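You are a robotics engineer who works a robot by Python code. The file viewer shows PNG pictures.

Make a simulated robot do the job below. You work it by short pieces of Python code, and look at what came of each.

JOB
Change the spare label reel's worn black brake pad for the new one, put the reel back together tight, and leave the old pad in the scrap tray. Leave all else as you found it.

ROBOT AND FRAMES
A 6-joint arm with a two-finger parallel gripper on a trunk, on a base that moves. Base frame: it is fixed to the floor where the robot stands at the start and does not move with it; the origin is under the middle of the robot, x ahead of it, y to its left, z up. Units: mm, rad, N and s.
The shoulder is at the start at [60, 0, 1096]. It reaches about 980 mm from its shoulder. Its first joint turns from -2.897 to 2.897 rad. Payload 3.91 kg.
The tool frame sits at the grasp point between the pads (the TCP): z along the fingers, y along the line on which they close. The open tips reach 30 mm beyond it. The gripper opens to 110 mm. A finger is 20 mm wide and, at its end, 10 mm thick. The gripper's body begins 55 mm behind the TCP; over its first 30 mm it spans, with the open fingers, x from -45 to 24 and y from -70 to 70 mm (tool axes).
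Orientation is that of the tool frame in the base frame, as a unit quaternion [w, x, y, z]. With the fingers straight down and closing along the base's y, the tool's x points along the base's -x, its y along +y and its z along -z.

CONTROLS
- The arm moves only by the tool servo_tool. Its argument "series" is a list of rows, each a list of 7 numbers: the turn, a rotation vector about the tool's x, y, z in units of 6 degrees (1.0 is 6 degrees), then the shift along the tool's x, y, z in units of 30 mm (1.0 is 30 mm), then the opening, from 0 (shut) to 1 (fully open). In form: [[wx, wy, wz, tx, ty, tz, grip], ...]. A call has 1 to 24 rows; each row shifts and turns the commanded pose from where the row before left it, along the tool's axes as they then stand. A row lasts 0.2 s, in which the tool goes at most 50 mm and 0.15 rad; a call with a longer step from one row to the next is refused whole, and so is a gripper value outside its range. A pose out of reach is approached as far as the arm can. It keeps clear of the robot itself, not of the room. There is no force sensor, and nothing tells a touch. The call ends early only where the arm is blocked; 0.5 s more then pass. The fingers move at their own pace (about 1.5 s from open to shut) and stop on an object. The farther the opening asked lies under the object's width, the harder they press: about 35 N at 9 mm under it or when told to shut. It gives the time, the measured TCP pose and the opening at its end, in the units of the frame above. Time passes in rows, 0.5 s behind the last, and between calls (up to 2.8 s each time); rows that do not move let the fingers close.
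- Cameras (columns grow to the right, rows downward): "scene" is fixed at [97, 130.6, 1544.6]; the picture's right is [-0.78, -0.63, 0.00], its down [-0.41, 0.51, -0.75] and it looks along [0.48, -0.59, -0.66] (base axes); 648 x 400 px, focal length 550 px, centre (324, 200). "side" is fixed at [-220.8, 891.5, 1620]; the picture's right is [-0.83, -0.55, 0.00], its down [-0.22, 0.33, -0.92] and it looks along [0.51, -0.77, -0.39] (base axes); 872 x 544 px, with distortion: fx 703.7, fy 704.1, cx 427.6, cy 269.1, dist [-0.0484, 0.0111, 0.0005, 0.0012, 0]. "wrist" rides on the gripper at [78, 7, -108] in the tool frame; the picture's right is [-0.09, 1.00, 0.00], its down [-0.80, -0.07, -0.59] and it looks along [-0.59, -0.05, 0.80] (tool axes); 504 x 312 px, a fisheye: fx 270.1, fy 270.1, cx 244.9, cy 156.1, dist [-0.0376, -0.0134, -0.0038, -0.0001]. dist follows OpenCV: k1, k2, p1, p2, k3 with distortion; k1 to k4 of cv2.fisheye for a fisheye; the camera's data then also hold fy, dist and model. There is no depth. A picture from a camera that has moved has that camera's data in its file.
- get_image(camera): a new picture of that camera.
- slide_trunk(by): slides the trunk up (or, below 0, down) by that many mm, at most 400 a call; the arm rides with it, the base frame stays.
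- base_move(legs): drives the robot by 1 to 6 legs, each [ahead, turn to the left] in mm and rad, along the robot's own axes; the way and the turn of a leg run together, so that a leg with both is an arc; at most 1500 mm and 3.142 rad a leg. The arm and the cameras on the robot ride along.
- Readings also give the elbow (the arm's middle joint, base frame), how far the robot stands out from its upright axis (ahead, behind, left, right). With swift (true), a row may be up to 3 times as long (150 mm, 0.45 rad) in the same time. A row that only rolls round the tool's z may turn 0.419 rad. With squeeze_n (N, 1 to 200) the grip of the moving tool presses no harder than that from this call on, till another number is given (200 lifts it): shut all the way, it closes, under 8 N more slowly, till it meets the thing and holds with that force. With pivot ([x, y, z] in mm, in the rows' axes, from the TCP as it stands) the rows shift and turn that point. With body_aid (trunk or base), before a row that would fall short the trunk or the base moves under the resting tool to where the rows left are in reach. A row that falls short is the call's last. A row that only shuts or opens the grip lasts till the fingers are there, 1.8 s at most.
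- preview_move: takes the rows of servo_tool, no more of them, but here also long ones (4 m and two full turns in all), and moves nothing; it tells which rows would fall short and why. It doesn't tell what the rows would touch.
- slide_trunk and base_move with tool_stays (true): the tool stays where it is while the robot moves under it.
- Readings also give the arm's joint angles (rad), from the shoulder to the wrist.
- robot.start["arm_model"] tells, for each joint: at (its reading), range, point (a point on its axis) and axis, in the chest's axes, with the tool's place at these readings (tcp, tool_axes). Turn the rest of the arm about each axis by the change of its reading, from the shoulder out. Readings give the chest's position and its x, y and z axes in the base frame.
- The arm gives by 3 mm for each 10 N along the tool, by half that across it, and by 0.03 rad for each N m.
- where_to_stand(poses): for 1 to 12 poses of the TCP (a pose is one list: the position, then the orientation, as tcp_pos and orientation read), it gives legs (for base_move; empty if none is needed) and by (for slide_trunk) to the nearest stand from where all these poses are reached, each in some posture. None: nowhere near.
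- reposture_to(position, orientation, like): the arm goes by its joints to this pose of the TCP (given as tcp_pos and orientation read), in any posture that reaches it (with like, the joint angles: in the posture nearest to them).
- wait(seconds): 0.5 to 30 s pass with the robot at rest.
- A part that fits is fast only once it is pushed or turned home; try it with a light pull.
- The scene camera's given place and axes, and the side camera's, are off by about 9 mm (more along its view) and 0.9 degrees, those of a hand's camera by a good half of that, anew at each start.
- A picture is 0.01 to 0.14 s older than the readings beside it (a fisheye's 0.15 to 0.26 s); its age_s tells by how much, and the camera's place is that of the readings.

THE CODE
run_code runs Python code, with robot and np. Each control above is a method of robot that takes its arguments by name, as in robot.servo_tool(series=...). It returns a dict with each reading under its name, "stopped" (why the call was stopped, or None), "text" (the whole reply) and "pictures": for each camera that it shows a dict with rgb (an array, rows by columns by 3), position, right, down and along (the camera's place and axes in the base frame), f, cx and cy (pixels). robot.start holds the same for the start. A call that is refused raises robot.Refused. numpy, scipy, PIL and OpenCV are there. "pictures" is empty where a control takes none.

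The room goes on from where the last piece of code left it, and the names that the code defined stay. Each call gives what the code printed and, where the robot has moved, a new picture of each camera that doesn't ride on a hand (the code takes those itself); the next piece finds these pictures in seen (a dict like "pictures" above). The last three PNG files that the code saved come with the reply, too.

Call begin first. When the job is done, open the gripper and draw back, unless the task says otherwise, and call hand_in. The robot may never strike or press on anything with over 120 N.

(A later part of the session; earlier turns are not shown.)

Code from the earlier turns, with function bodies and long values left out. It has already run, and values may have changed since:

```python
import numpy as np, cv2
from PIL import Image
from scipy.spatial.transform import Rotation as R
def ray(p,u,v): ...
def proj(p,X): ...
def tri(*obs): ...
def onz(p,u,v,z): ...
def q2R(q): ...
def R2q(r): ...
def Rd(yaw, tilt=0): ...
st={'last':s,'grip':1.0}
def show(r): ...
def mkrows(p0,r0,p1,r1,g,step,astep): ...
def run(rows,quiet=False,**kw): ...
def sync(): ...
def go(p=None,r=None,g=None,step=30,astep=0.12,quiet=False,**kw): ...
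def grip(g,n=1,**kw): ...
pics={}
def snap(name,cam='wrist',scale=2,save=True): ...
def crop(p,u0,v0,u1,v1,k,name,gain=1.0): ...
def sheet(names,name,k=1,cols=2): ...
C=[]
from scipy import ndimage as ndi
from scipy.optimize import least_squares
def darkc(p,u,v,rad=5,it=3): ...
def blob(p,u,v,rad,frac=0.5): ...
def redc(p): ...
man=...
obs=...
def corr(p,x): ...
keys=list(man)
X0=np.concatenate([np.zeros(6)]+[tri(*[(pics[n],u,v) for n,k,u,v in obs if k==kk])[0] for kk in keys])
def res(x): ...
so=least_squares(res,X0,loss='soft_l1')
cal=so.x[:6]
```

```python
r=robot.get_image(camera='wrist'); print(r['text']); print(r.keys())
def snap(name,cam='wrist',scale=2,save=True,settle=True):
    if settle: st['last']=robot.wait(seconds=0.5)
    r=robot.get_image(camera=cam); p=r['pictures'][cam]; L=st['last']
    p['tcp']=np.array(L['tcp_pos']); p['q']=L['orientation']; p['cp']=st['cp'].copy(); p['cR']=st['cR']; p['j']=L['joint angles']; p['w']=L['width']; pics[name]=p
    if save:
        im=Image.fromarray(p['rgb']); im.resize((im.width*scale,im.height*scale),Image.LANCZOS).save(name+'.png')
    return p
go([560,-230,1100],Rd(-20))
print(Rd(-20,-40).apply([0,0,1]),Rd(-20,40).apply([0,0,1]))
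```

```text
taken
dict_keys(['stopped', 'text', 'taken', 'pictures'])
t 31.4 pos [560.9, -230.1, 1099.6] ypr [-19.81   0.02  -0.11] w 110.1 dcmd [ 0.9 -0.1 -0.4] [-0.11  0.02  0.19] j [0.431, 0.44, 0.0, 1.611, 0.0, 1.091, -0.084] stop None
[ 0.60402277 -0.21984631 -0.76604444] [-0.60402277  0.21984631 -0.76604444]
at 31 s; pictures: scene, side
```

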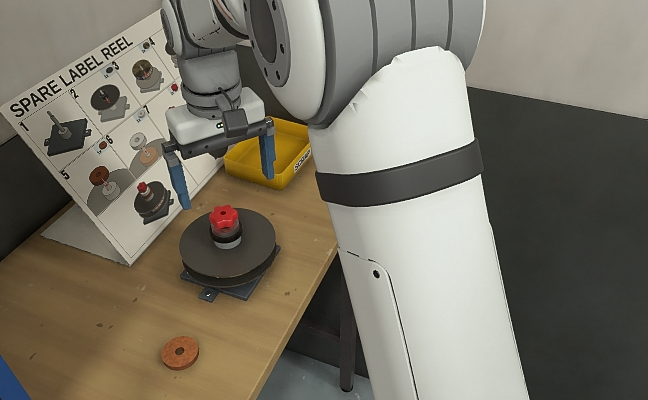

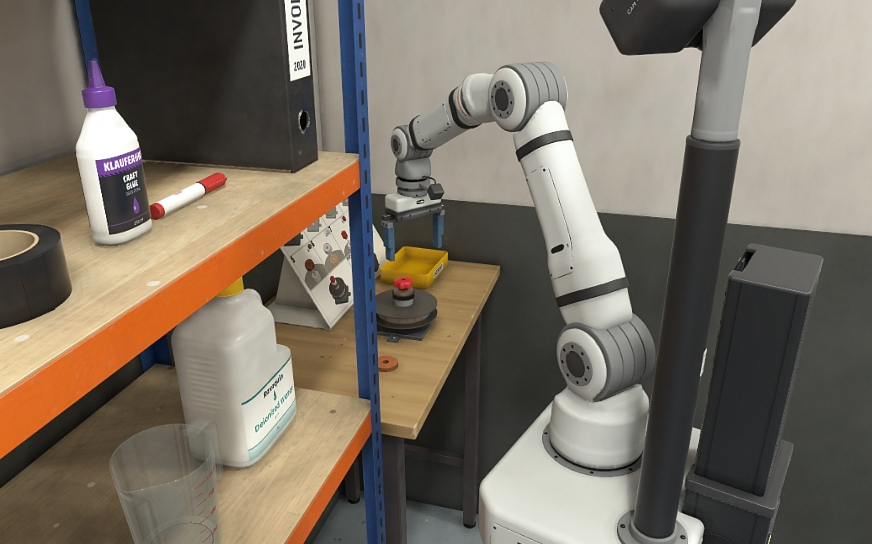

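```python
K=np.array([602.3,-246.1,989.5])
def view(name,yaw,tilt,d,dz=0):
    rr=Rd(yaw,tilt); p=K-rr.apply([0,0,d])+[0,0,dz]
    rows=mkrows(st['cp'],st['cR'],p,rr,st['grip'],25,0.1)
    t=robot.preview_move(series=rows)['text']
    if 'every row' not in t: print(t); return
    run(rows); return snap(name,save=False)
view('t0',-22,-25,70)
view('t1',-22,-45,70)
view('t2',-22,-45,25,-3)
Image.fromarray(pics['t1']['rgb']).resize((1512,936),Image.BICUBIC).save('a.png')
crop(pics['t2'],150,20,350,200,6,'b',1.5)
```

```text
t 32.8 pos [575.9, -235.4, 1052.9] ypr [-23.62 -23.17  -9.81] w 110.1 dcmd [ 1.  -0.4 -0. ] [-0.06 -0.03  0.38] j [0.436, 0.365, 0.0, 1.932, 0.059, 0.408, -0.108] stop None
would fall short: row 4 (row 4: the arm can't take that pose from this posture; short by 6.0 mm and 0.087 rad; another posture of the arm reaches the last pose; with body_aid the robot looks for a place from which the rows are in reach)
would fall short: row 3, 4 (row 3: the arm can't take that pose from this posture; short by 9.0 mm and 0.052 rad; another posture of the arm reaches the last pose; with body_aid the robot looks for a place from which the rows are in reach)
Traceback (most recent call last):
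  File "code9", line 12, in <module>
    Image.fromarray(pics['t1']['rgb']).resize((1512,936),Image.BICUBIC).save('a.png')
                    ~~~~^^^^^^
KeyError: 't1'
at 33 s; pictures: scene, side
```

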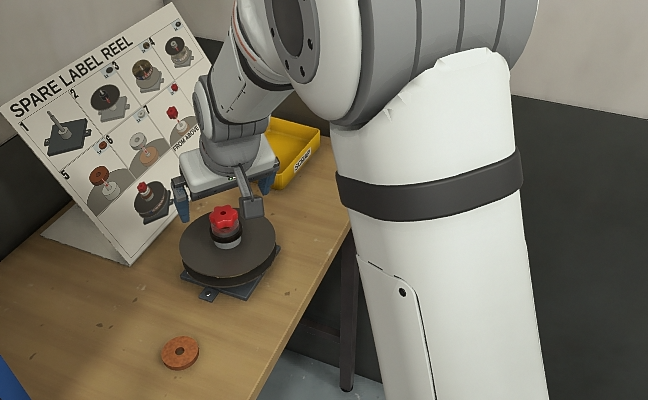

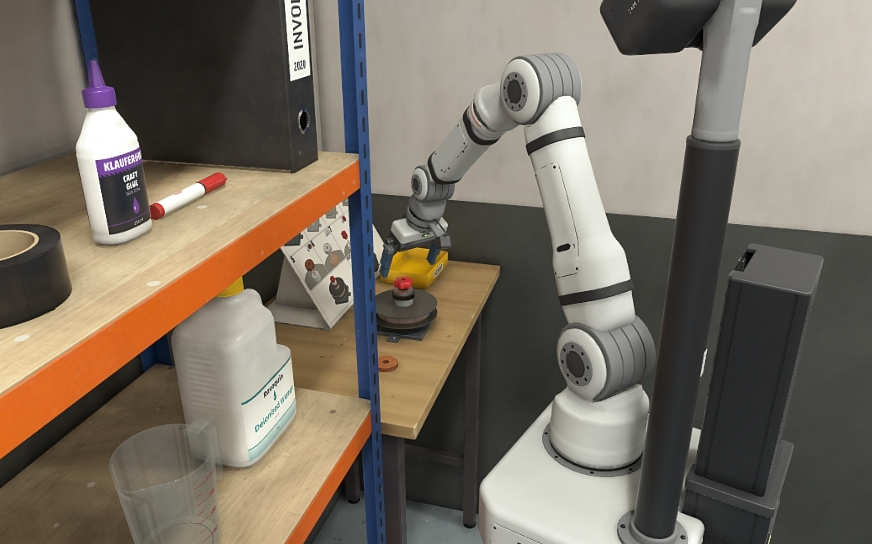

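```python
view('t1',-22,-33,35)
view('t2',15,-35,70)
view('t3',35,-50,70)
view('t4',35,-55,25,-3)
sheet([n for n in ['t0','t1','t2','t3'] if n in pics],'a',1.5)
crop(pics['t4' if 't4' in pics else 't1'],150,20,350,200,6,'b',1.5)
```

```text
t 34.2 pos [585.1, -238.5, 1018.1] ypr [-25.8  -30.17 -14.  ] w 110.1 dcmd [ 0.5  0.5 -0.8] [-0.29  0.14 -0.1 ] j [0.435, 0.415, 0.0, 2.018, 0.187, 0.133, -0.23] stop None
t 36.6 pos [562.9, -256.4, 1046.1] ypr [ 18.12 -33.63  10.12] w 110.1 dcmd [-0.6  0.1 -0.7] [-0.16  0.01  0.01] j [0.634, 0.41, 0.0, 1.939, 0.934, 0.588, -1.642] stop None
t 38.7 pos [559.4, -276.4, 1034.4] ypr [ 47.66 -38.76  34.52] w 110.1 dcmd [ 1.   0.5 -0.1] [ 0.03 -0.    0.2 ] j [0.782, 0.562, 0.0, 1.843, 1.159, 0.969, -2.211] stop None
t 40.0 pos [585.9, -257.0, 1001.3] ypr [ 50.77 -42.1   39.23] w 110.1 dcmd [0.4 0.8 0.5] [-0.16 -0.01  0.08] j [0.738, 0.651, 0.0, 1.847, 1.323, 0.967, -2.351] stop None
at 40 s; pictures: scene, side, a.png, b.png
```

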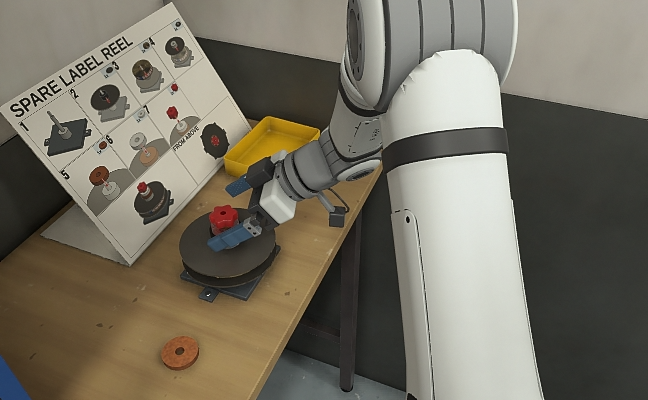

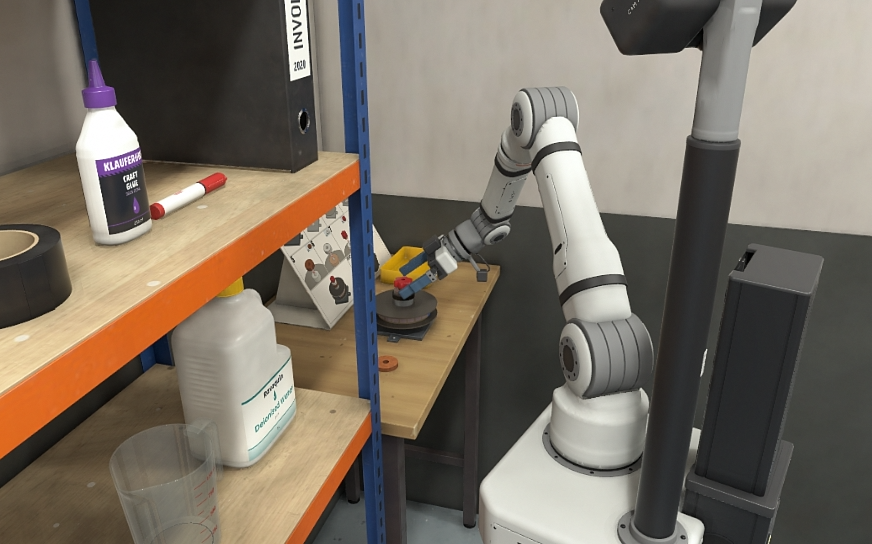

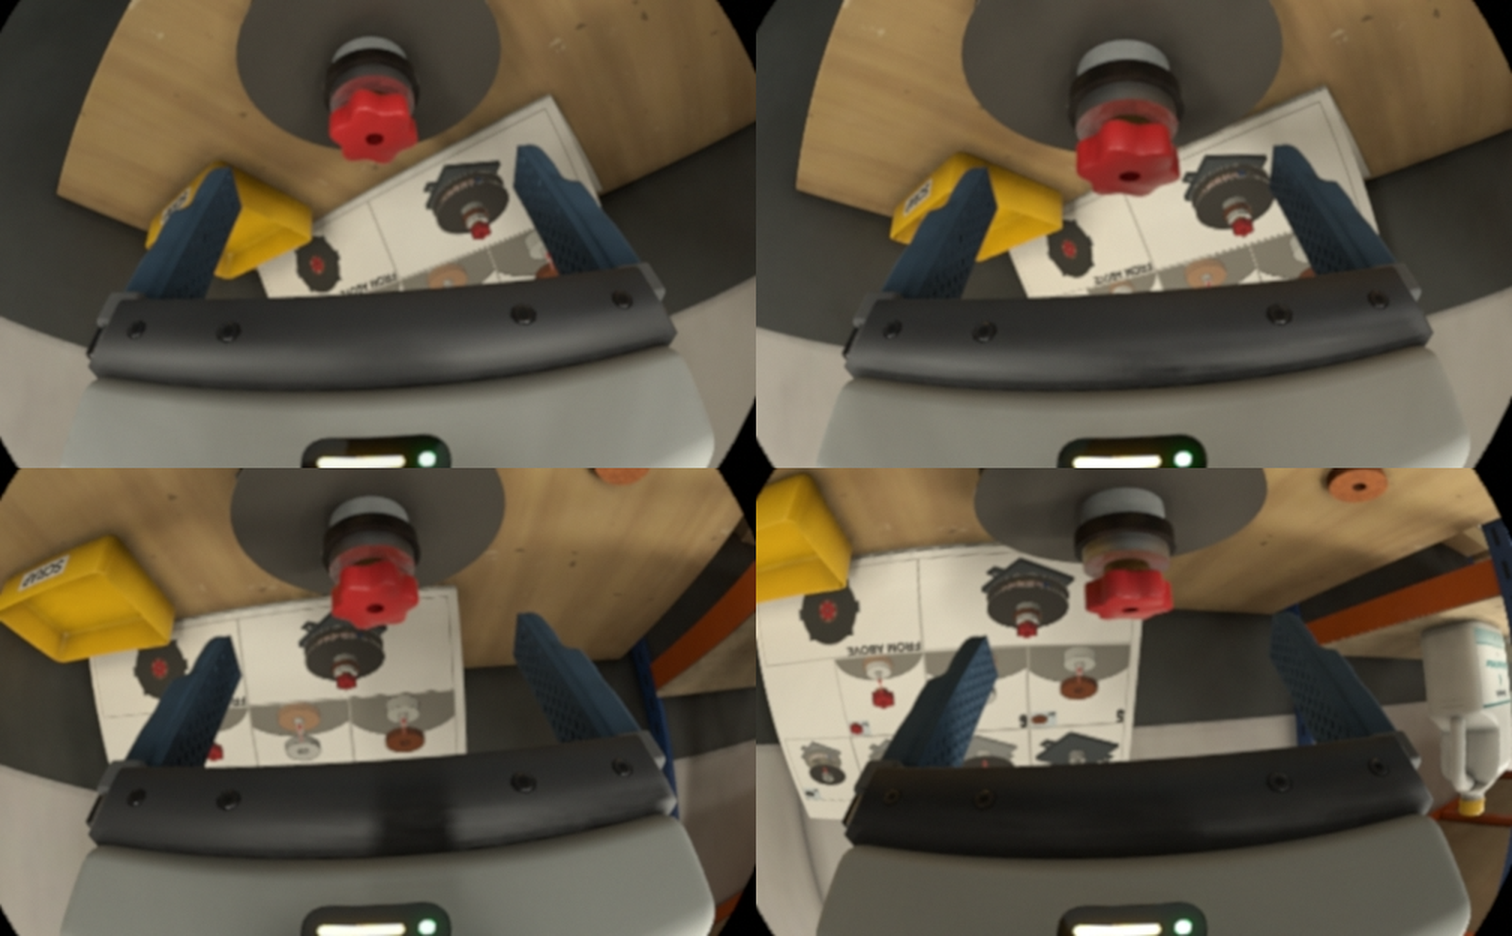

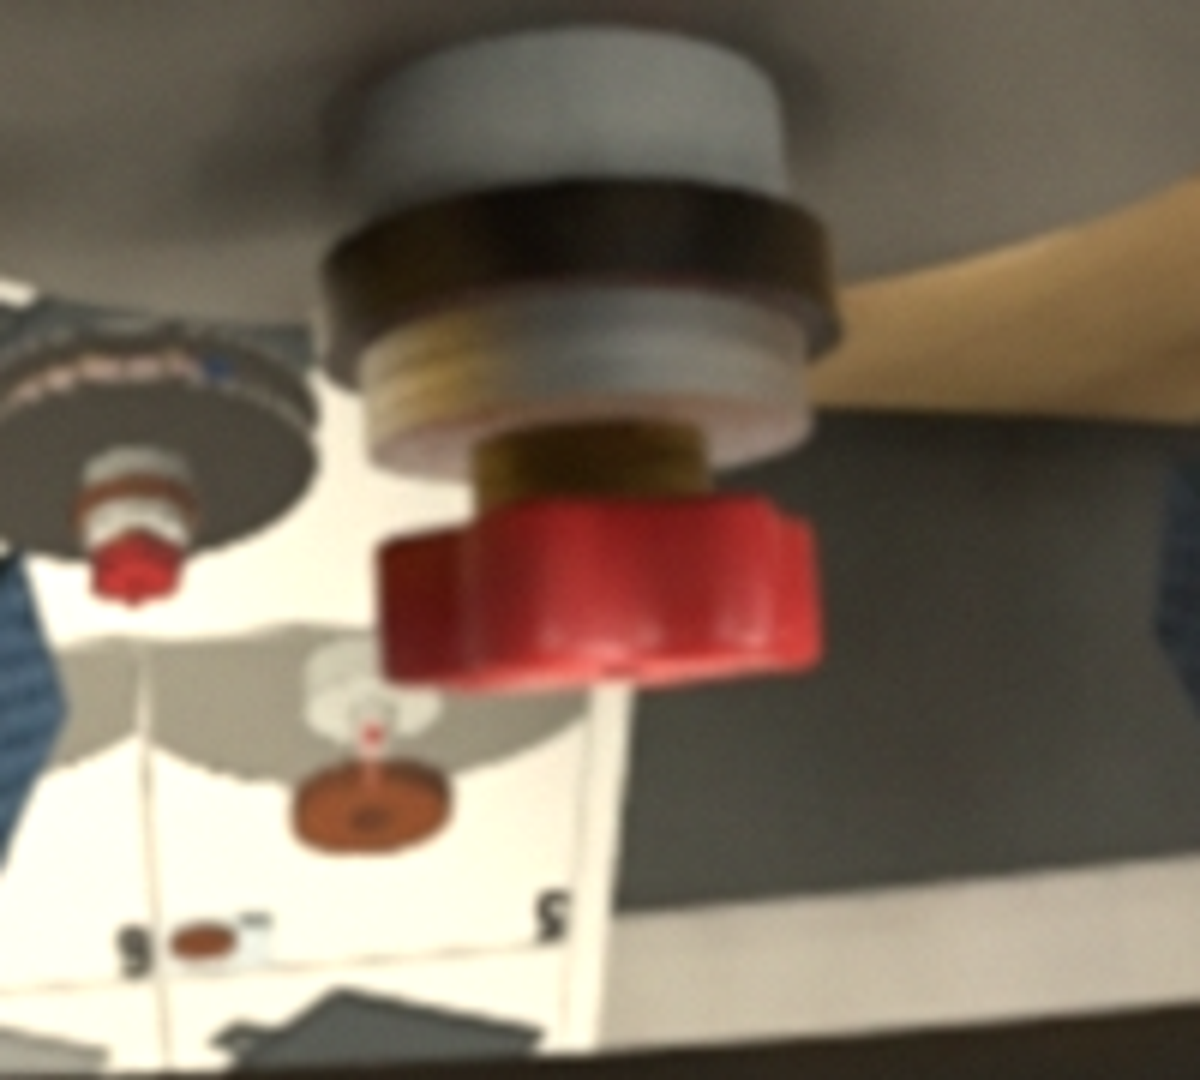

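```python
add={'knob':{'t0':(374,138),'t1':(1130-756,176),'t2':(375,608-468),'t3':(1131-756,609-468)},
'pad':{'t3':(1359-756,487-468)},
'spotA':{'t0':(168,37),'t1':(906-756,32),'t2':(173,497-468)}}
obs=[o for o in obs if (o[0],o[1]) not in [('c10','spotA'),('c1','spotC'),('c5','spotC')] and o[0][0]!='t']
for k,d in add.items():
    for n,(u,v) in d.items():
        u,v=u/1.5,v/1.5
        if n!='t3': u,v,c=blob(pics[n],u,v,6 if k=='knob' else 4,0.3)
        obs.append((n,k,u,v))
obs.append(('t4','knob',150+622/6-0.5,20+668/6-0.5))
# card's lower left corner (printed face)
cc={'w1':(654*.75,268*.75),'c0':(506,232),'c1':(1069-756,268),'c2':(161,613-468),'c3':(950-756,581-468),'c4':(323,1156-936),'c5':(1199-756,1143-936),'c6':(559,37),'c11':(1353-756,991-936),'t0':(550,96),'t1':(1326-756,88),'t2':(457,588-468)}
obs=[o for o in obs if o[1]!='card']+[(n,'card',u/1.5-0.17,v/1.5-0.17) for n,(u,v) in cc.items()]
keys=['knob','pad','spotA','spotB','spotC','card']
views=sorted(set(o[0] for o in obs))
# nominal mount
Pm=np.array([78,7,-108.]); 
def mount(p):
    Rt=q2R(p['q']); return Rt.inv().apply(np.array([p['right'],p['down'],p['along']])), Rt.inv().apply(p['position']-p['tcp'])
tv=[n for n in pics if n[0]=='t']
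for n in tv: print(n,mount(pics[n])[1].round(2),mount(pics[n])[0].round(4).tolist())
```

```text
t0 [  78.56    7.39 -108.53] [[-0.0894, 0.996, -0.0001], [-0.7979, -0.0717, -0.5984], [-0.596, -0.0534, 0.8012]]
t1 [  76.96    6.96 -108.88] [[-0.0877, 0.9962, -0.0013], [-0.7999, -0.0712, -0.5959], [-0.5937, -0.0512, 0.803]]
t2 [  78.16    6.   -107.96] [[-0.0875, 0.9961, 0.0003], [-0.8015, -0.0703, -0.5939], [-0.5916, -0.0523, 0.8045]]
t3 [  77.45    7.36 -109.83] [[-0.0876, 0.9962, 0.0012], [-0.8014, -0.0698, -0.594], [-0.5916, -0.053, 0.8045]]
t4 [  79.07    6.26 -109.32] [[-0.0863, 0.9962, -0.0021], [-0.7997, -0.0706, -0.5963], [-0.5942, -0.0498, 0.8028]]
at 40 s; pictures: none, as the robot has not moved
```

```python
Mm=np.mean([mount(pics[n])[0] for n in tv],0); U,_,Vt=np.linalg.svd(Mm); Mm=U@Vt
Pm=np.mean([mount(pics[n])[1] for n in tv+C],0); print(Pm)
Pm=np.array([78,7,-108.3])
def toolpose(p):
    Mc=np.array([p['right'],p['down'],p['along']])
    Rc=R.from_matrix(Mc.T@Mm); Rr=q2R(p['q'])
    Rt=R.concatenate([Rc,Rr]).mean()
    pc=np.array(p['position'])-Rc.apply(Pm)
    return (pc+p['tcp'])/2,Rt
def cam(p,x=None,d=np.zeros(6),pose=None):
    x=cal if x is None else x
    if 'tp' not in p: p['tp']=toolpose(p)
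    t,Rt=p['tp'] if pose is None else pose
    t=t+d[:3]; Rt=R.from_rotvec(d[3:])*Rt
    q=dict(p); q['position']=t+Rt.apply(Pm+x[:3]); ax=(Rt*R.from_rotvec(x[3:6])).apply(Mm)
    q['right'],q['down'],q['along']=ax
    return q
nk=len(keys)
X0=np.concatenate([np.zeros(6)]+[tri(*[(pics[n],u,v) for n,k,u,v in obs if k==kk])[0] for kk in keys]+[np.zeros(6*len(views))])
def res(x):
    r=[];D=x[6+3*nk:].reshape(-1,6); cs={n:cam(pics[n],x[:6],D[i]) for i,n in enumerate(views)}
    for n,k,u,v in obs:
        i=keys.index(k); r+=list((proj(cs[n],x[6+3*i:9+3*i])[0]-[u,v])/(0.8 if k=='card' else 0.4))
    return np.array(r+list(x[:3]/4)+list(x[3:6]/0.008)+list((D/[.5,.5,.5,.002,.002,.002]).ravel()))
so=least_squares(res,X0,loss='soft_l1',x_scale='jac'); cal=so.x[:6]
print(cal[:3].round(2),np.degrees(cal[3:]).round(2)); L=dict(zip(keys,so.x[6:6+3*nk].reshape(-1,3)));print({k:v.round(1).tolist() for k,v in L.items()})
print(np.sqrt(np.diag(np.linalg.inv(so.jac.T@so.jac)))[:6+3*nk].round(3))
rr=res(so.x)[:2*len(obs)].reshape(-1,2); print([(o[0],o[1],q.round(1).tolist()) for o,q in zip(obs,rr) if abs(q).max()>1.5])
DV=dict(zip(views,so.x[6+3*nk:].reshape(-1,6)))
for n in views: print(n,DV[n][:3].round(1),np.degrees(DV[n][3:]).round(2))
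def overlay(c,circles,box,k,name,gain=1.3,pts=()):
    u0,v0,u1,v1=box
    a=np.clip(c['rgb'][v0:v1,u0:u1].astype(float)*gain,0,255).astype(np.uint8)
    a=cv2.resize(a,None,fx=k,fy=k,interpolation=cv2.INTER_CUBIC)
    th=np.linspace(0,2*np.pi,48,endpoint=False)
    for (x,y,z,rad) in circles:
        P=proj(c,np.stack([x+rad*np.cos(th),y+rad*np.sin(th),z+0*th],1))
        for u,v in P: cv2.circle(a,(int((u-u0+.5)*k),int((v-v0+.5)*k)),1,(0,255,0),-1)
    for X in pts:
        u,v=proj(c,X)[0]; cv2.circle(a,(int((u-u0+.5)*k),int((v-v0+.5)*k)),3,(0,255,255),-1)
    if name: Image.fromarray(a).save(name+'.png')
    return a
K=L['knob']
c4=cam(pics['t4'],d=DV['t4'])
def onaxis(c,u,v,rad):
    # near-side intersection with cylinder round K
    o,d=ray(c,u,v); a=d[:2]@d[:2]; e=o[:2]-K[:2]; b=2*e@d[:2]; cc_=e@e-rad**2
    t=(-b-np.sqrt(b*b-4*a*cc_))/(2*a); return round(o[2]+t*d[2],1)
def tang(c,u,v):
    o,d=ray(c,u,v); n=np.array([-d[1],d[0]]); n/=np.linalg.norm(n); return round(float((o[:2]-K[:2])@n),1)
f=lambda a,b:(150+a/6-.5,20+b/6-.5)
for n,l,r_ in [('hub',(350,130),(783,130)),('pad',(322,290),(836,270)),('washer',(360,400),(810,380)),('neck',(472,480),(708,460)),('knob',(378,600),(820,590))]:
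    print(n,tang(c4,*f(*l)),tang(c4,*f(*r_)))
```

```text
[  77.92465536    6.71017548 -108.85415129]
[-4.46 -3.98  1.51] [-0.17 -0.28 -0.14]
{'knob': [602.2, -245.8, 993.2], 'pad': [532.5, -82.9, 889.8], 'spotA': [634.9, -376.9, 877.5], 'spotB': [490.7, -257.2, 880.4], 'spotC': [664.7, -40.0, 881.1], 'card': [725.4, -137.2, 885.8]}
[8.370e-01 4.490e-01 1.530e+00 1.000e-03 2.000e-03 4.000e-03 2.090e-01
 1.860e-01 7.570e-01 8.290e-01 1.127e+00 1.205e+00 7.730e-01 1.154e+00
 1.893e+00 8.660e-01 5.570e-01 1.657e+00 1.094e+00 2.245e+00 2.399e+00
 1.391e+00 1.170e+00 1.712e+00]
[('c0', 'spotA', [-0.1, -1.7]), ('t2', 'knob', [0.3, 1.5]), ('t0', 'spotA', [126.2, 116.5]), ('t1', 'spotA', [115.0, 108.5]), ('t2', 'spotA', [-0.7, -4.1])]
c0 [-0.2  0.2 -0.3] [-0.    0.09 -0.09]
c1 [-0.1  0.  -0. ] [0.01 0.   0.01]
c10 [ 0.2 -0.  -0. ] [-0.01 -0.01  0.  ]
c11 [-0.3 -0.4  0.1] [ 0.01  0.03 -0.02]
c2 [-0.5 -0.3  0.1] [0.02 0.02 0.02]
c3 [-0. -0.  0.] [ 0.01 -0.01 -0.02]
c4 [-0.5  0.3  0. ] [0.04 0.06 0.02]
c5 [ 0.2  0.1 -0.1] [ 0.01 -0.   -0.07]
c6 [-0.1  0.3 -0.1] [0.04 0.05 0.02]
c7 [ 0.1  0.1 -0.1] [-0.01 -0.02  0.  ]
c8 [-0.2  0.4  0.1] [ 0.05  0.01 -0.  ]
c9 [0.1 0.2 0.1] [ 0.03 -0.03  0.03]
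t0 [ 0.   0.  -0.2] [-0.01 -0.08  0.12]
t1 [ 0.2 -0.1 -0.2] [-0.03 -0.1   0.12]
t2 [-0.  -0.1  0.9] [ 0.    0.02 -0.12]
t3 [ 0.1 -0.4 -0.2] [-0.06 -0.   -0.  ]
t4 [ 0.4 -0.9  0. ] [-0.   -0.   -0.01]
w1 [0.6 0.2 0.1] [ 0.01 -0.04 -0.  ]
hub -22.6 19.8
pad -25.8 23.3
washer -22.7 19.8
neck -12.6 9.6
knob -22.0 19.0
at 40 s; pictures: none, as the robot has not moved
```

```python
obs=[o for o in obs if (o[0],o[1]) not in [('t0','spotA'),('t1','spotA'),('t4','knob')]]
obs.append(('t4','knob',*f(606,668)))
X0=so.x
so=least_squares(res,X0,loss='soft_l1',x_scale='jac'); cal=so.x[:6]
print(cal[:3].round(2),np.degrees(cal[3:]).round(2)); L=dict(zip(keys,so.x[6:6+3*nk].reshape(-1,3)));print({k:v.round(1).tolist() for k,v in L.items()})
rr=res(so.x)[:2*len(obs)].reshape(-1,2); print([(o[0],o[1],q.round(1).tolist()) for o,q in zip(obs,rr) if abs(q).max()>1.5])
DV=dict(zip(views,so.x[6+3*nk:].reshape(-1,6)));K=L['knob']
c4=cam(pics['t4'],d=DV['t4'])
for n,l,r_ in [('hub',(350,130),(783,130)),('pad',(322,290),(836,270)),('washer',(360,400),(810,380)),('neck',(472,480),(708,460)),('knob',(378,600),(820,590))]:
    print(n,tang(c4,*f(*l)),tang(c4,*f(*r_)))
for n,u,v,rad in [('disc',575,25,21),('padbot',580,178,24.5),('padtop',585,272,24.5),('washbot',585,290,21),('washtop',588,394,21),('neckbot',590,420,11),('knobbot',595,497,19),('knobtop',600,655,19)]:
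    print(n,onaxis(c4,*f(u,v),rad))
# fingers
for nm,pt in [('Ltip',[10,-55,30]),('Ltip2',[-10,-55,30]),('Rtip',[10,55,30])]: pass
p=pics['c0']; t,Rt=p['tp']; c=cam(p)
pts=[t+Rt.apply([x,y,z]) for x in(-10,10) for y in(-55,55,-65,65) for z in (30,)]+[t+Rt.apply([x,y,0]) for x in(-10,10) for y in(-55,55)]
overlay(c,[],(60,70,440,230),4,'a',1.5,pts)
```

```text
[-3.6  -3.81  0.45] [-0.14 -0.39 -0.13]
{'knob': [602.4, -245.9, 993.1], 'pad': [532.3, -82.2, 889.7], 'spotA': [635.1, -376.1, 880.4], 'spotB': [490.5, -257.3, 880.8], 'spotC': [665.2, -39.1, 881.0], 'card': [726.3, -136.7, 885.4]}
[]
hub -21.4 21.3
pad -24.7 24.9
washer -21.5 21.3
neck -11.4 11.0
knob -20.9 20.5
disc 937.1
padbot 953.7
padtop 962.1
washbot 962.6
washtop 971.7
neckbot 971.7
knobbot 980.1
knobtop 993.2
at 40 s; pictures: a.png
```

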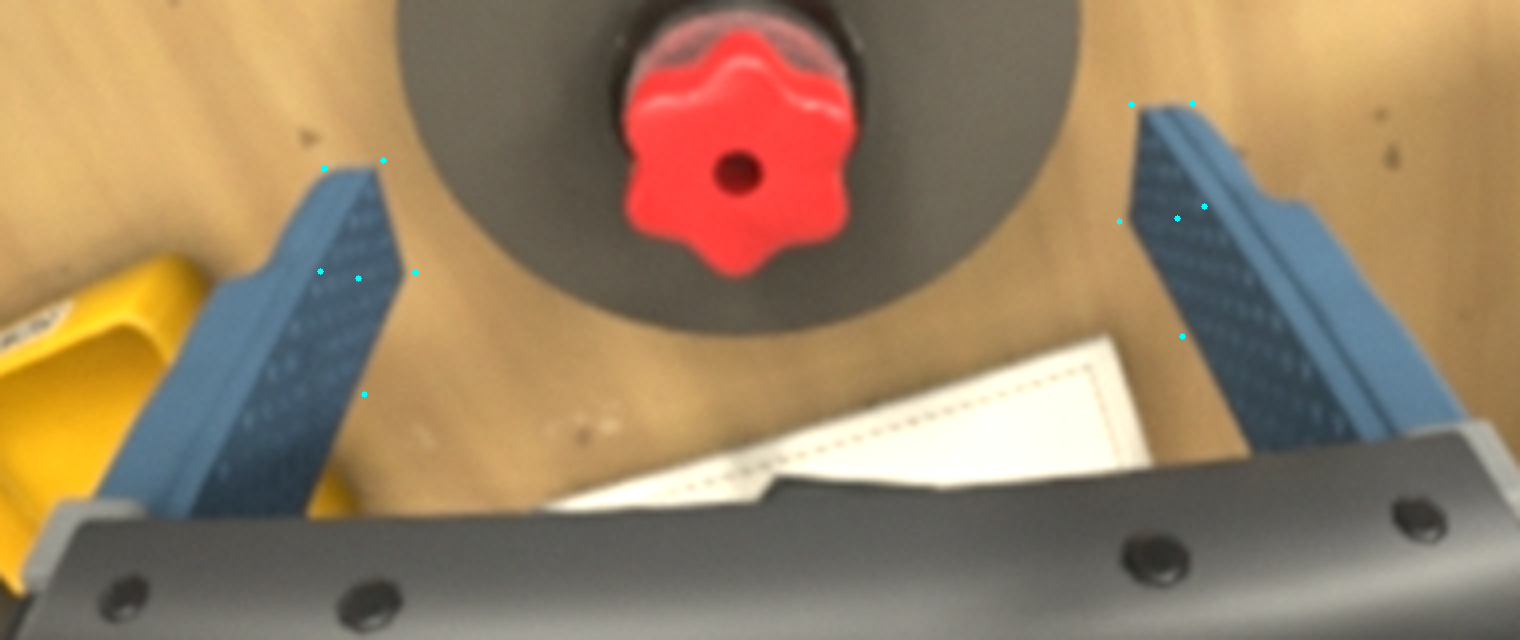

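```python
go(K-st['cR'].apply([0,0,80]))
go([K[0],K[1],1060],Rd(0),step=20,astep=0.1)
go([K[0],K[1],1035],Rd(0))
def topdown(c,z,ctr,half=40,k=8,gain=1.0):
    g=np.arange(-half,half,1/k)+.5/k
    # picture: up = +x, left = +y
    X,Y=np.meshgrid(-g,-g,indexing='ij')
    P=proj(c,np.stack([X.ravel()+ctr[0],Y.ravel()+ctr[1],np.full(X.size,z)],1)).astype(np.float32)
    a=cv2.remap(c['rgb'],P[:,0].reshape(X.shape),P[:,1].reshape(X.shape),cv2.INTER_CUBIC)
    return np.clip(a*gain,0,255).astype(np.uint8)
def samp(c,P,ch=None):
    uv=proj(c,P); a=c['rgb'].astype(float)
    return np.stack([ndi.map_coordinates(a[...,i],[uv[:,1],uv[:,0]],order=1,mode='nearest') for i in range(3)],1)
def knobfit(c,z,ctr=None):
    ctr=K if ctr is None else ctr
    a0=np.arctan2(ctr[1]-c['position'][1],ctr[0]-c['position'][0])
    th=a0+np.radians(np.arange(-90,91,3)); rs=np.arange(10,28,0.2); out=[]
    for t in th:
        v=samp(c,np.stack([ctr[0]+rs*np.cos(t),ctr[1]+rs*np.sin(t),z+0*rs],1)); red=v[:,0]-v[:,1]
        thr=(np.median(red[:10])+np.median(red[-10:]))/2; i=np.where(red>thr)[0]
        out.append(rs[i[-1]] if len(i) else np.nan)
    out=np.array(out); ok=np.isfinite(out); th=th[ok]; out=out[ok]
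    A=np.stack([np.ones_like(th),np.cos(th),np.sin(th),np.cos(6*th),np.sin(6*th),np.cos(12*th),np.sin(12*th)],1)
    x=np.linalg.lstsq(A,out,rcond=None)[0]
    return dict(r=round(x[0],2),dx=round(x[1],2),dy=round(x[2],2),amp=round(np.hypot(x[3],x[4]),2),ang=round(np.degrees(np.arctan2(x[4],x[3]))/6,1))
p=snap('k0',save=False); c=cam(p)
print(knobfit(c,992.5))
for n in ['c0','c1','c2','c9','c10','c11']: print(n,knobfit(cam(pics[n],d=DV[n]),992.5))
Image.fromarray(topdown(c,993,K)).save('a.png')
```

```text
t 41.3 pos [549.6, -283.3, 1039.1] ypr [ 50.46 -42.15  38.83] w 110.1 dcmd [0.9 0.2 0.1] [-0.35  0.09 -0.13] j [0.822, 0.567, 0.0, 1.866, 1.229, 1.033, -2.297] stop None
t 44.1 pos [603.8, -245.2, 1059.2] ypr [ 0.11 -0.   -0.11] w 110.1 dcmd [ 1.4  0.7 -0.8] [-0.11 -0.    0.11] j [0.426, 0.588, 0.0, 1.48, -0.002, 1.073, -0.428] stop None
t 45.0 pos [603.2, -246.3, 1033.9] ypr [ 0.11 -0.   -0.11] w 110.1 dcmd [ 0.8 -0.4 -1.1] [-0.11  0.    0.11] j [0.426, 0.613, 0.0, 1.51, -0.002, 1.019, -0.426] stop None
{'r': np.float64(18.92), 'dx': np.float64(-0.85), 'dy': np.float64(-0.16), 'amp': np.float64(1.93), 'ang': np.float64(-8.0)}
c0 {'r': np.float64(19.16), 'dx': np.float64(-0.56), 'dy': np.float64(0.02), 'amp': np.float64(1.9), 'ang': np.float64(-7.6)}
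c1 {'r': np.float64(18.82), 'dx': np.float64(-0.28), 'dy': np.float64(-0.1), 'amp': np.float64(1.91), 'ang': np.float64(-6.7)}
c2 {'r': np.float64(18.91), 'dx': np.float64(-0.12), 'dy': np.float64(-0.16), 'amp': np.float64(1.84), 'ang': np.float64(-6.5)}
c9 {'r': np.float64(19.02), 'dx': np.float64(0.05), 'dy': np.float64(-0.0), 'amp': np.float64(1.92), 'ang': np.float64(-7.8)}
c10 {'r': np.float64(18.77), 'dx': np.float64(0.02), 'dy': np.float64(0.28), 'amp': np.float64(1.93), 'ang': np.float64(-7.9)}
c11 {'r': np.float64(18.91), 'dx': np.float64(-0.26), 'dy': np.float64(0.65), 'amp': np.float64(1.92), 'ang': np.float64(-7.3)}
at 45 s; pictures: scene, side, a.png
```

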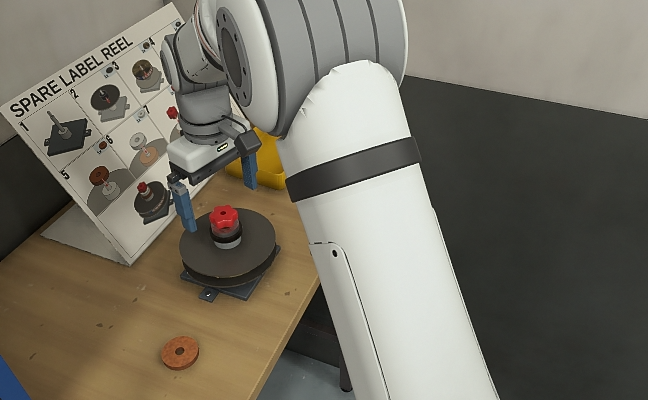

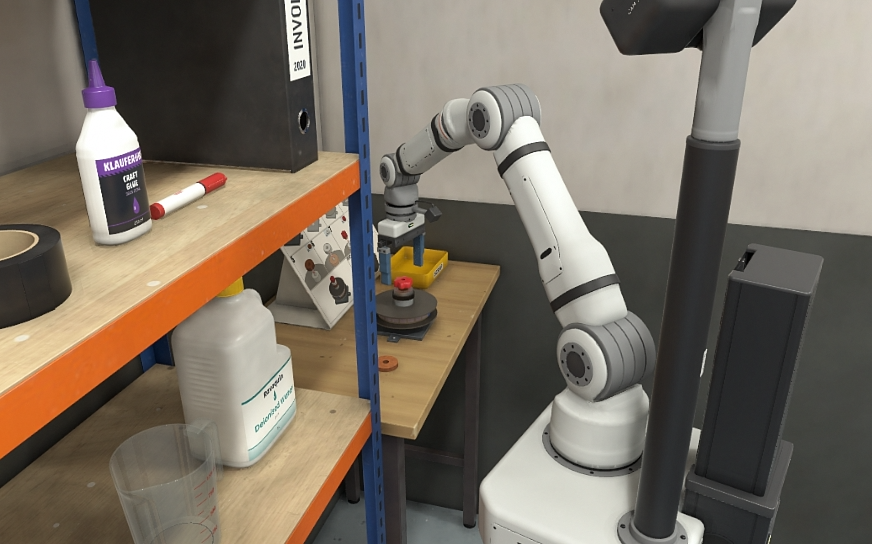

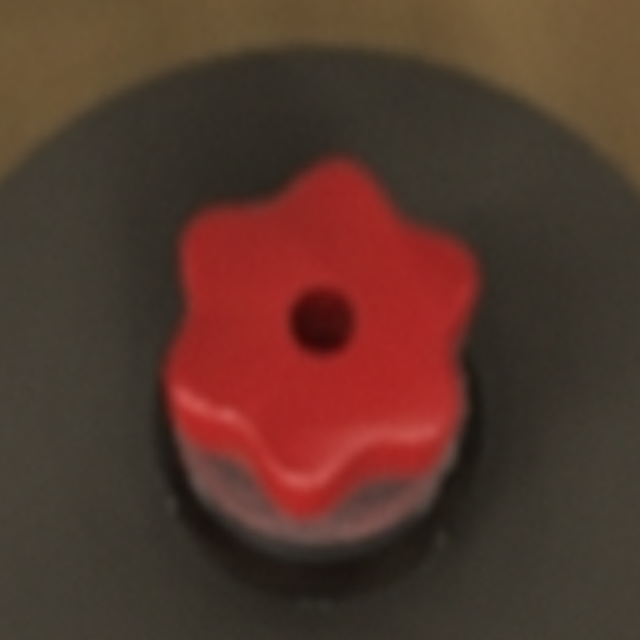

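```python
st['yaw']=0.0
OFF=np.array([0.8,0,-0.8])
def show(r):
    rr=q2R(r['orientation'])
    print('t',r['time_s'],'pos',r['tcp_pos'],'yaw cmd',round(st['yaw'],1),'w',r['width'],'dcmd',(np.array(r['tcp_pos'])-st['cp']).round(1),(np.degrees((rr*st['cR'].inv()).as_rotvec())).round(2),'j6',r['joint angles'][-1],r['stopped'] or '')
def goy(p=None,yaw=None,g=None,step=25,astep=10,quiet=False,hold=0,**kw):
    p0=st['cp'].copy(); y0=st['yaw']; p=p0 if p is None else np.array(p,float)-OFF; yaw=y0 if yaw is None else yaw; g=st['grip'] if g is None else g
    n=max(1,int(np.ceil(max(np.linalg.norm(p-p0)/step,abs(yaw-y0)/astep)-1e-6)))
    rows=[];r=st['cR']
    for i in range(1,n+1):
        r1=Rd(y0+(yaw-y0)*i/n)
        rows.append([float(x) for x in [*(np.degrees((r.inv()*r1).as_rotvec())/6),*(r.inv().apply((p-p0)/n)/30),g]]); r=r1
    rows+=[[0,0,0,0,0,0,g]]*hold
    st['yaw']=yaw
    return run(rows,quiet,**kw)
def tgt(): return st['cp']+OFF
def goz(z,**kw):
    p=tgt(); p[2]=z; return goy(p,**kw)
goy([K[0],K[1],1035],0,g=56/110)
goy(yaw=-187.3,astep=15)
goy([K[0],K[1],1008.5],step=10)
p=snap('k1',save=False)
grip(0.0)
p=snap('k2',save=False)
sheet(['k1','k2'],'a',1.6)
```

```text
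t 46.4 pos [602.6, -246.2, 1034.8] yaw cmd 0 w 56.0 dcmd [ 1.  -0.3 -1. ] [-0.11  0.    0.11] j6 -0.426 
t 49.6 pos [602.6, -246.4, 1034.7] yaw cmd -187.3 w 56.0 dcmd [ 1.  -0.5 -1.1] [-0.22  0.13  0.08] j6 2.843 
t 50.5 pos [602.0, -245.7, 1007.7] yaw cmd -187.3 w 56.0 dcmd [ 0.4  0.2 -1.6] [-0.11  0.12  0.19] j6 2.841 
t 52.6 pos [602.1, -245.7, 1007.6] yaw cmd -187.3 w 40.8 dcmd [ 0.5  0.2 -1.7] [-0.11  0.12  0.19] j6 2.841
at 53 s; pictures: scene, side, a.png
```

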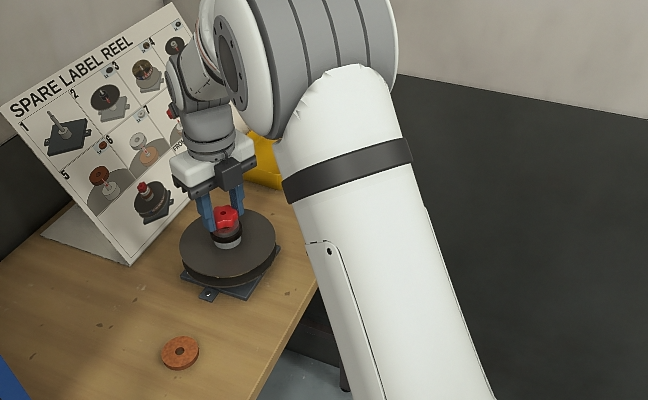

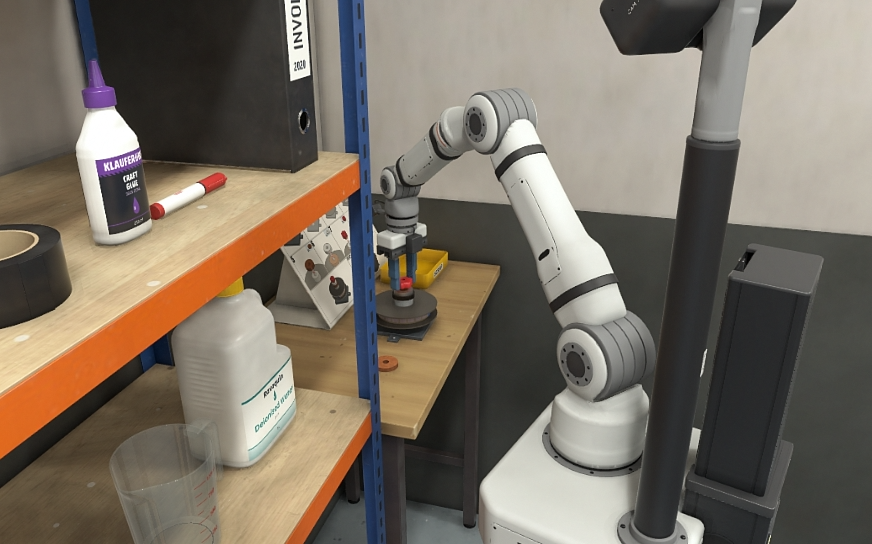

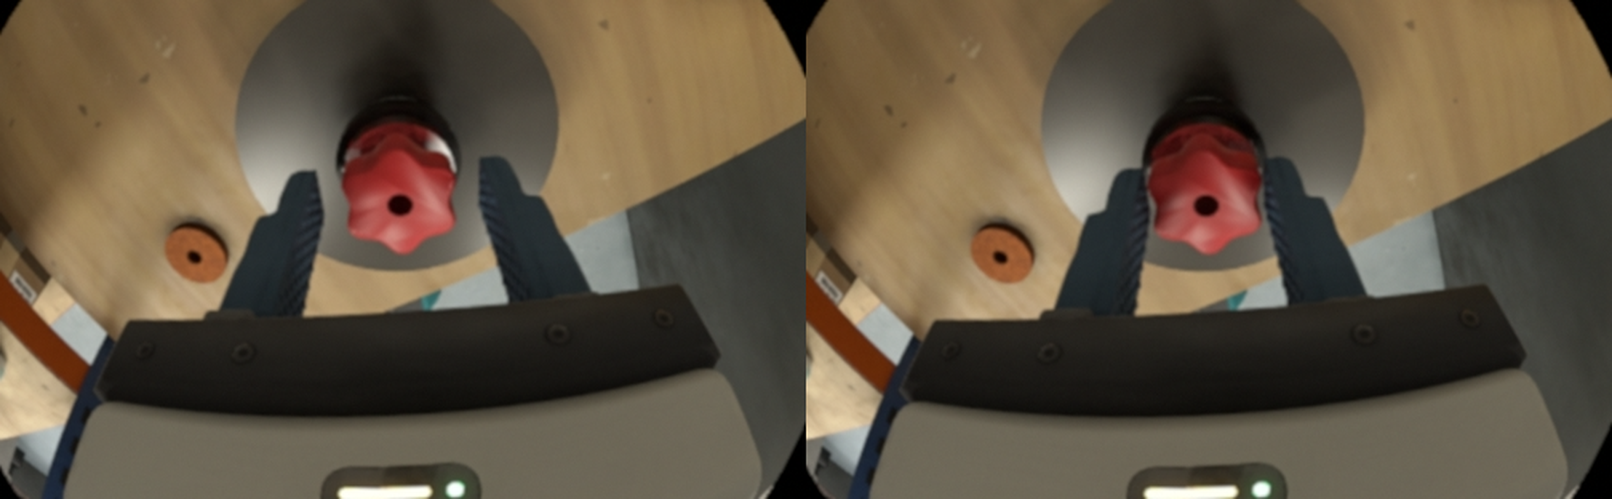

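```python
names=[]
for i,y in enumerate([-184.3,-181.3,-172,-157]):
    goy(yaw=y,astep=3)
    p=snap('u%d'%i,save=False); show(st['last']); names.append('u%d'%i)
def crops(names,box,k,name,gain=1.3,cols=4):
    u0,v0,u1,v1=box
    ims=[cv2.resize(np.clip(pics[n]['rgb'][v0:v1,u0:u1]*float(gain),0,255).astype(np.uint8),None,fx=k,fy=k,interpolation=cv2.INTER_CUBIC) for n in names]
    cols=min(cols,len(ims))
    while len(ims)%cols: ims.append(np.zeros_like(ims[0]))
    Image.fromarray(np.vstack([np.hstack(ims[i:i+cols]) for i in range(0,len(ims),cols)])).save(name+'.png')
crops(['k2']+names,(185,50,315,180),4,'a',cols=3)
```

```text
t 53.8 pos [602.1, -245.7, 1007.6] yaw cmd -184.3 w 40.8 dcmd [ 0.5  0.2 -1.7] [-0.11  0.12 -0.17] j6 2.796 
t 54.3 pos [602.1, -245.7, 1007.6] yaw cmd -184.3 w 40.8 dcmd [ 0.5  0.2 -1.7] [-0.11  0.12 -0.06] j6 2.794 
t 54.8 pos [602.1, -245.7, 1007.6] yaw cmd -181.3 w 40.8 dcmd [ 0.5  0.2 -1.7] [ 0.12  0.11 -0.19] j6 2.742 
t 55.3 pos [602.1, -245.7, 1007.7] yaw cmd -181.3 w 40.8 dcmd [ 0.5  0.2 -1.6] [0.   0.11 0.04] j6 2.738 
t 56.5 pos [602.1, -245.7, 1007.7] yaw cmd -172 w 40.8 dcmd [ 0.5  0.2 -1.6] [ 0.11  0.01 -0.2 ] j6 2.581 
t 57.0 pos [602.1, -245.7, 1007.7] yaw cmd -172 w 40.8 dcmd [ 0.5  0.2 -1.6] [-0.12  0.11 -0.09] j6 2.578 
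t 58.2 pos [602.1, -245.7, 1007.7] yaw cmd -157 w 40.8 dcmd [ 0.5  0.2 -1.6] [-0.02  0.11 -0.27] j6 2.323 
t 58.7 pos [602.1, -245.7, 1007.7] yaw cmd -157 w 40.8 dcmd [ 0.5  0.2 -1.6] [ 0.    0.   -0.16] j6 2.321
at 59 s; pictures: scene, side, a.png
```

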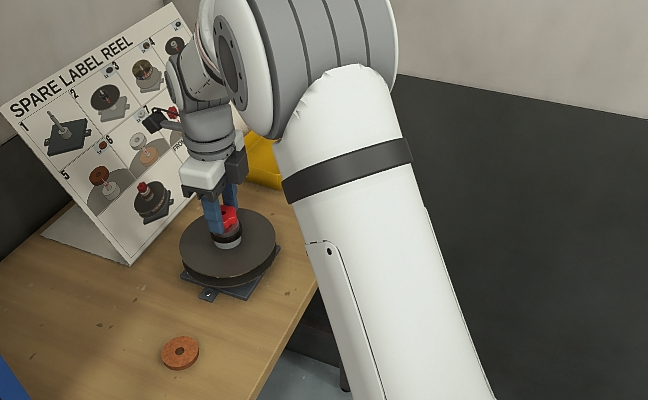

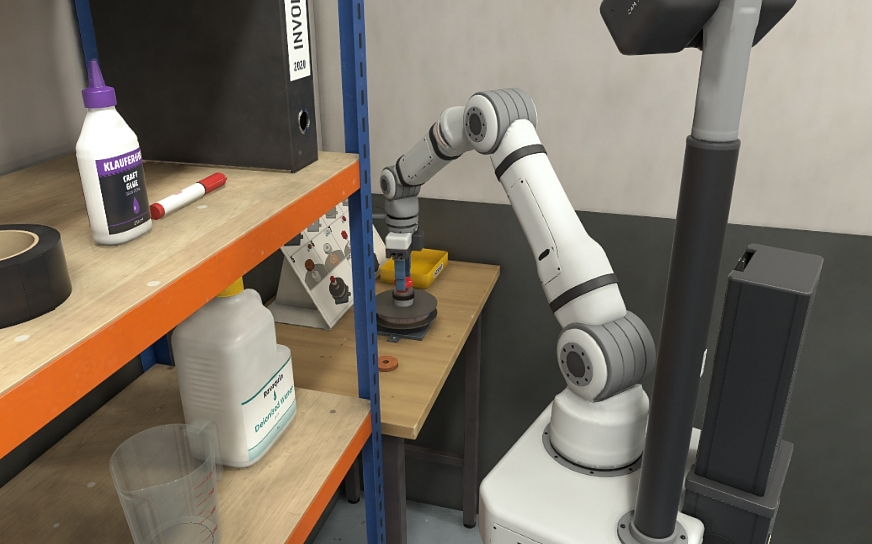

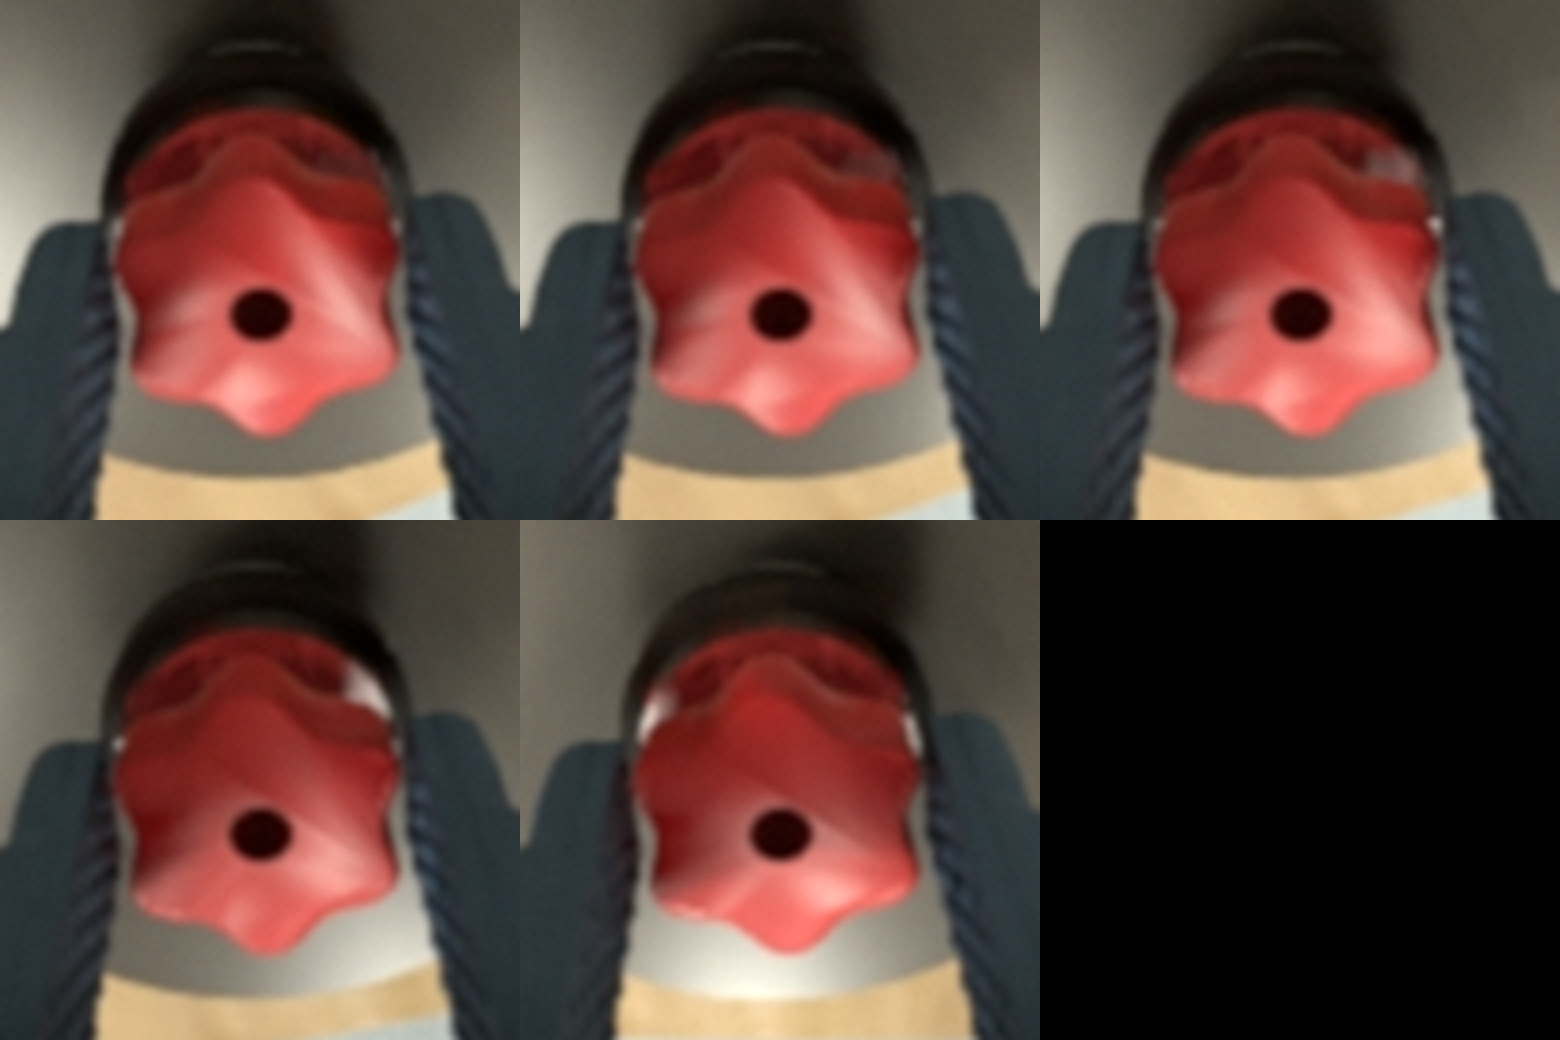

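```python
names=[]
for i,y in enumerate([-97,-37,23,83,112.7]):
    goy(yaw=y,astep=8,quiet=True)
    p=snap('v%d'%i,save=False); show(st['last']); names.append('v%d'%i); print(blob(p,250,128,10,0.3))
crops(['u3']+names,(185,50,315,180),4,'a',cols=3)
```

```text
t 61.2 pos [602.1, -245.7, 1007.9] yaw cmd -97 w 40.8 dcmd [ 0.5  0.2 -1.4] [-0.16  0.01 -0.06] j6 1.272 
(np.float64(249.20996344296466), np.float64(128.006976500892), np.float64(0.7786259541984732))
t 63.6 pos [602.2, -245.7, 1008.1] yaw cmd -37 w 40.8 dcmd [ 0.6  0.2 -1.2] [-0.04 -0.11  0.02] j6 0.222 
(np.float64(249.53353159500568), np.float64(128.2466967310674), np.float64(0.6533333333333333))
t 66.0 pos [603.2, -245.6, 1008.6] yaw cmd 23 w 40.8 dcmd [ 1.6  0.3 -0.7] [ 0.02 -0.11  0.07] j6 -0.831 
(np.float64(250.03463952210515), np.float64(128.28146701231412), np.float64(0.6724137931034483))
t 68.6 pos [603.2, -245.5, 1008.8] yaw cmd 83 w 40.8 dcmd [ 1.6  0.4 -0.5] [ 0.24 -0.1   0.11] j6 -1.878 
(np.float64(249.98129827673964), np.float64(128.32978475491078), np.float64(0.8043478260869565))
t 70.2 pos [603.2, -245.5, 1008.9] yaw cmd 112.7 w 40.8 dcmd [ 1.6  0.4 -0.4] [ 0.16  0.03 -0.27] j6 -2.391 
(np.float64(249.69233433175117), np.float64(128.15867666690278), np.float64(0.8263888888888888))
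at 70 s; pictures: scene, side, a.png
```

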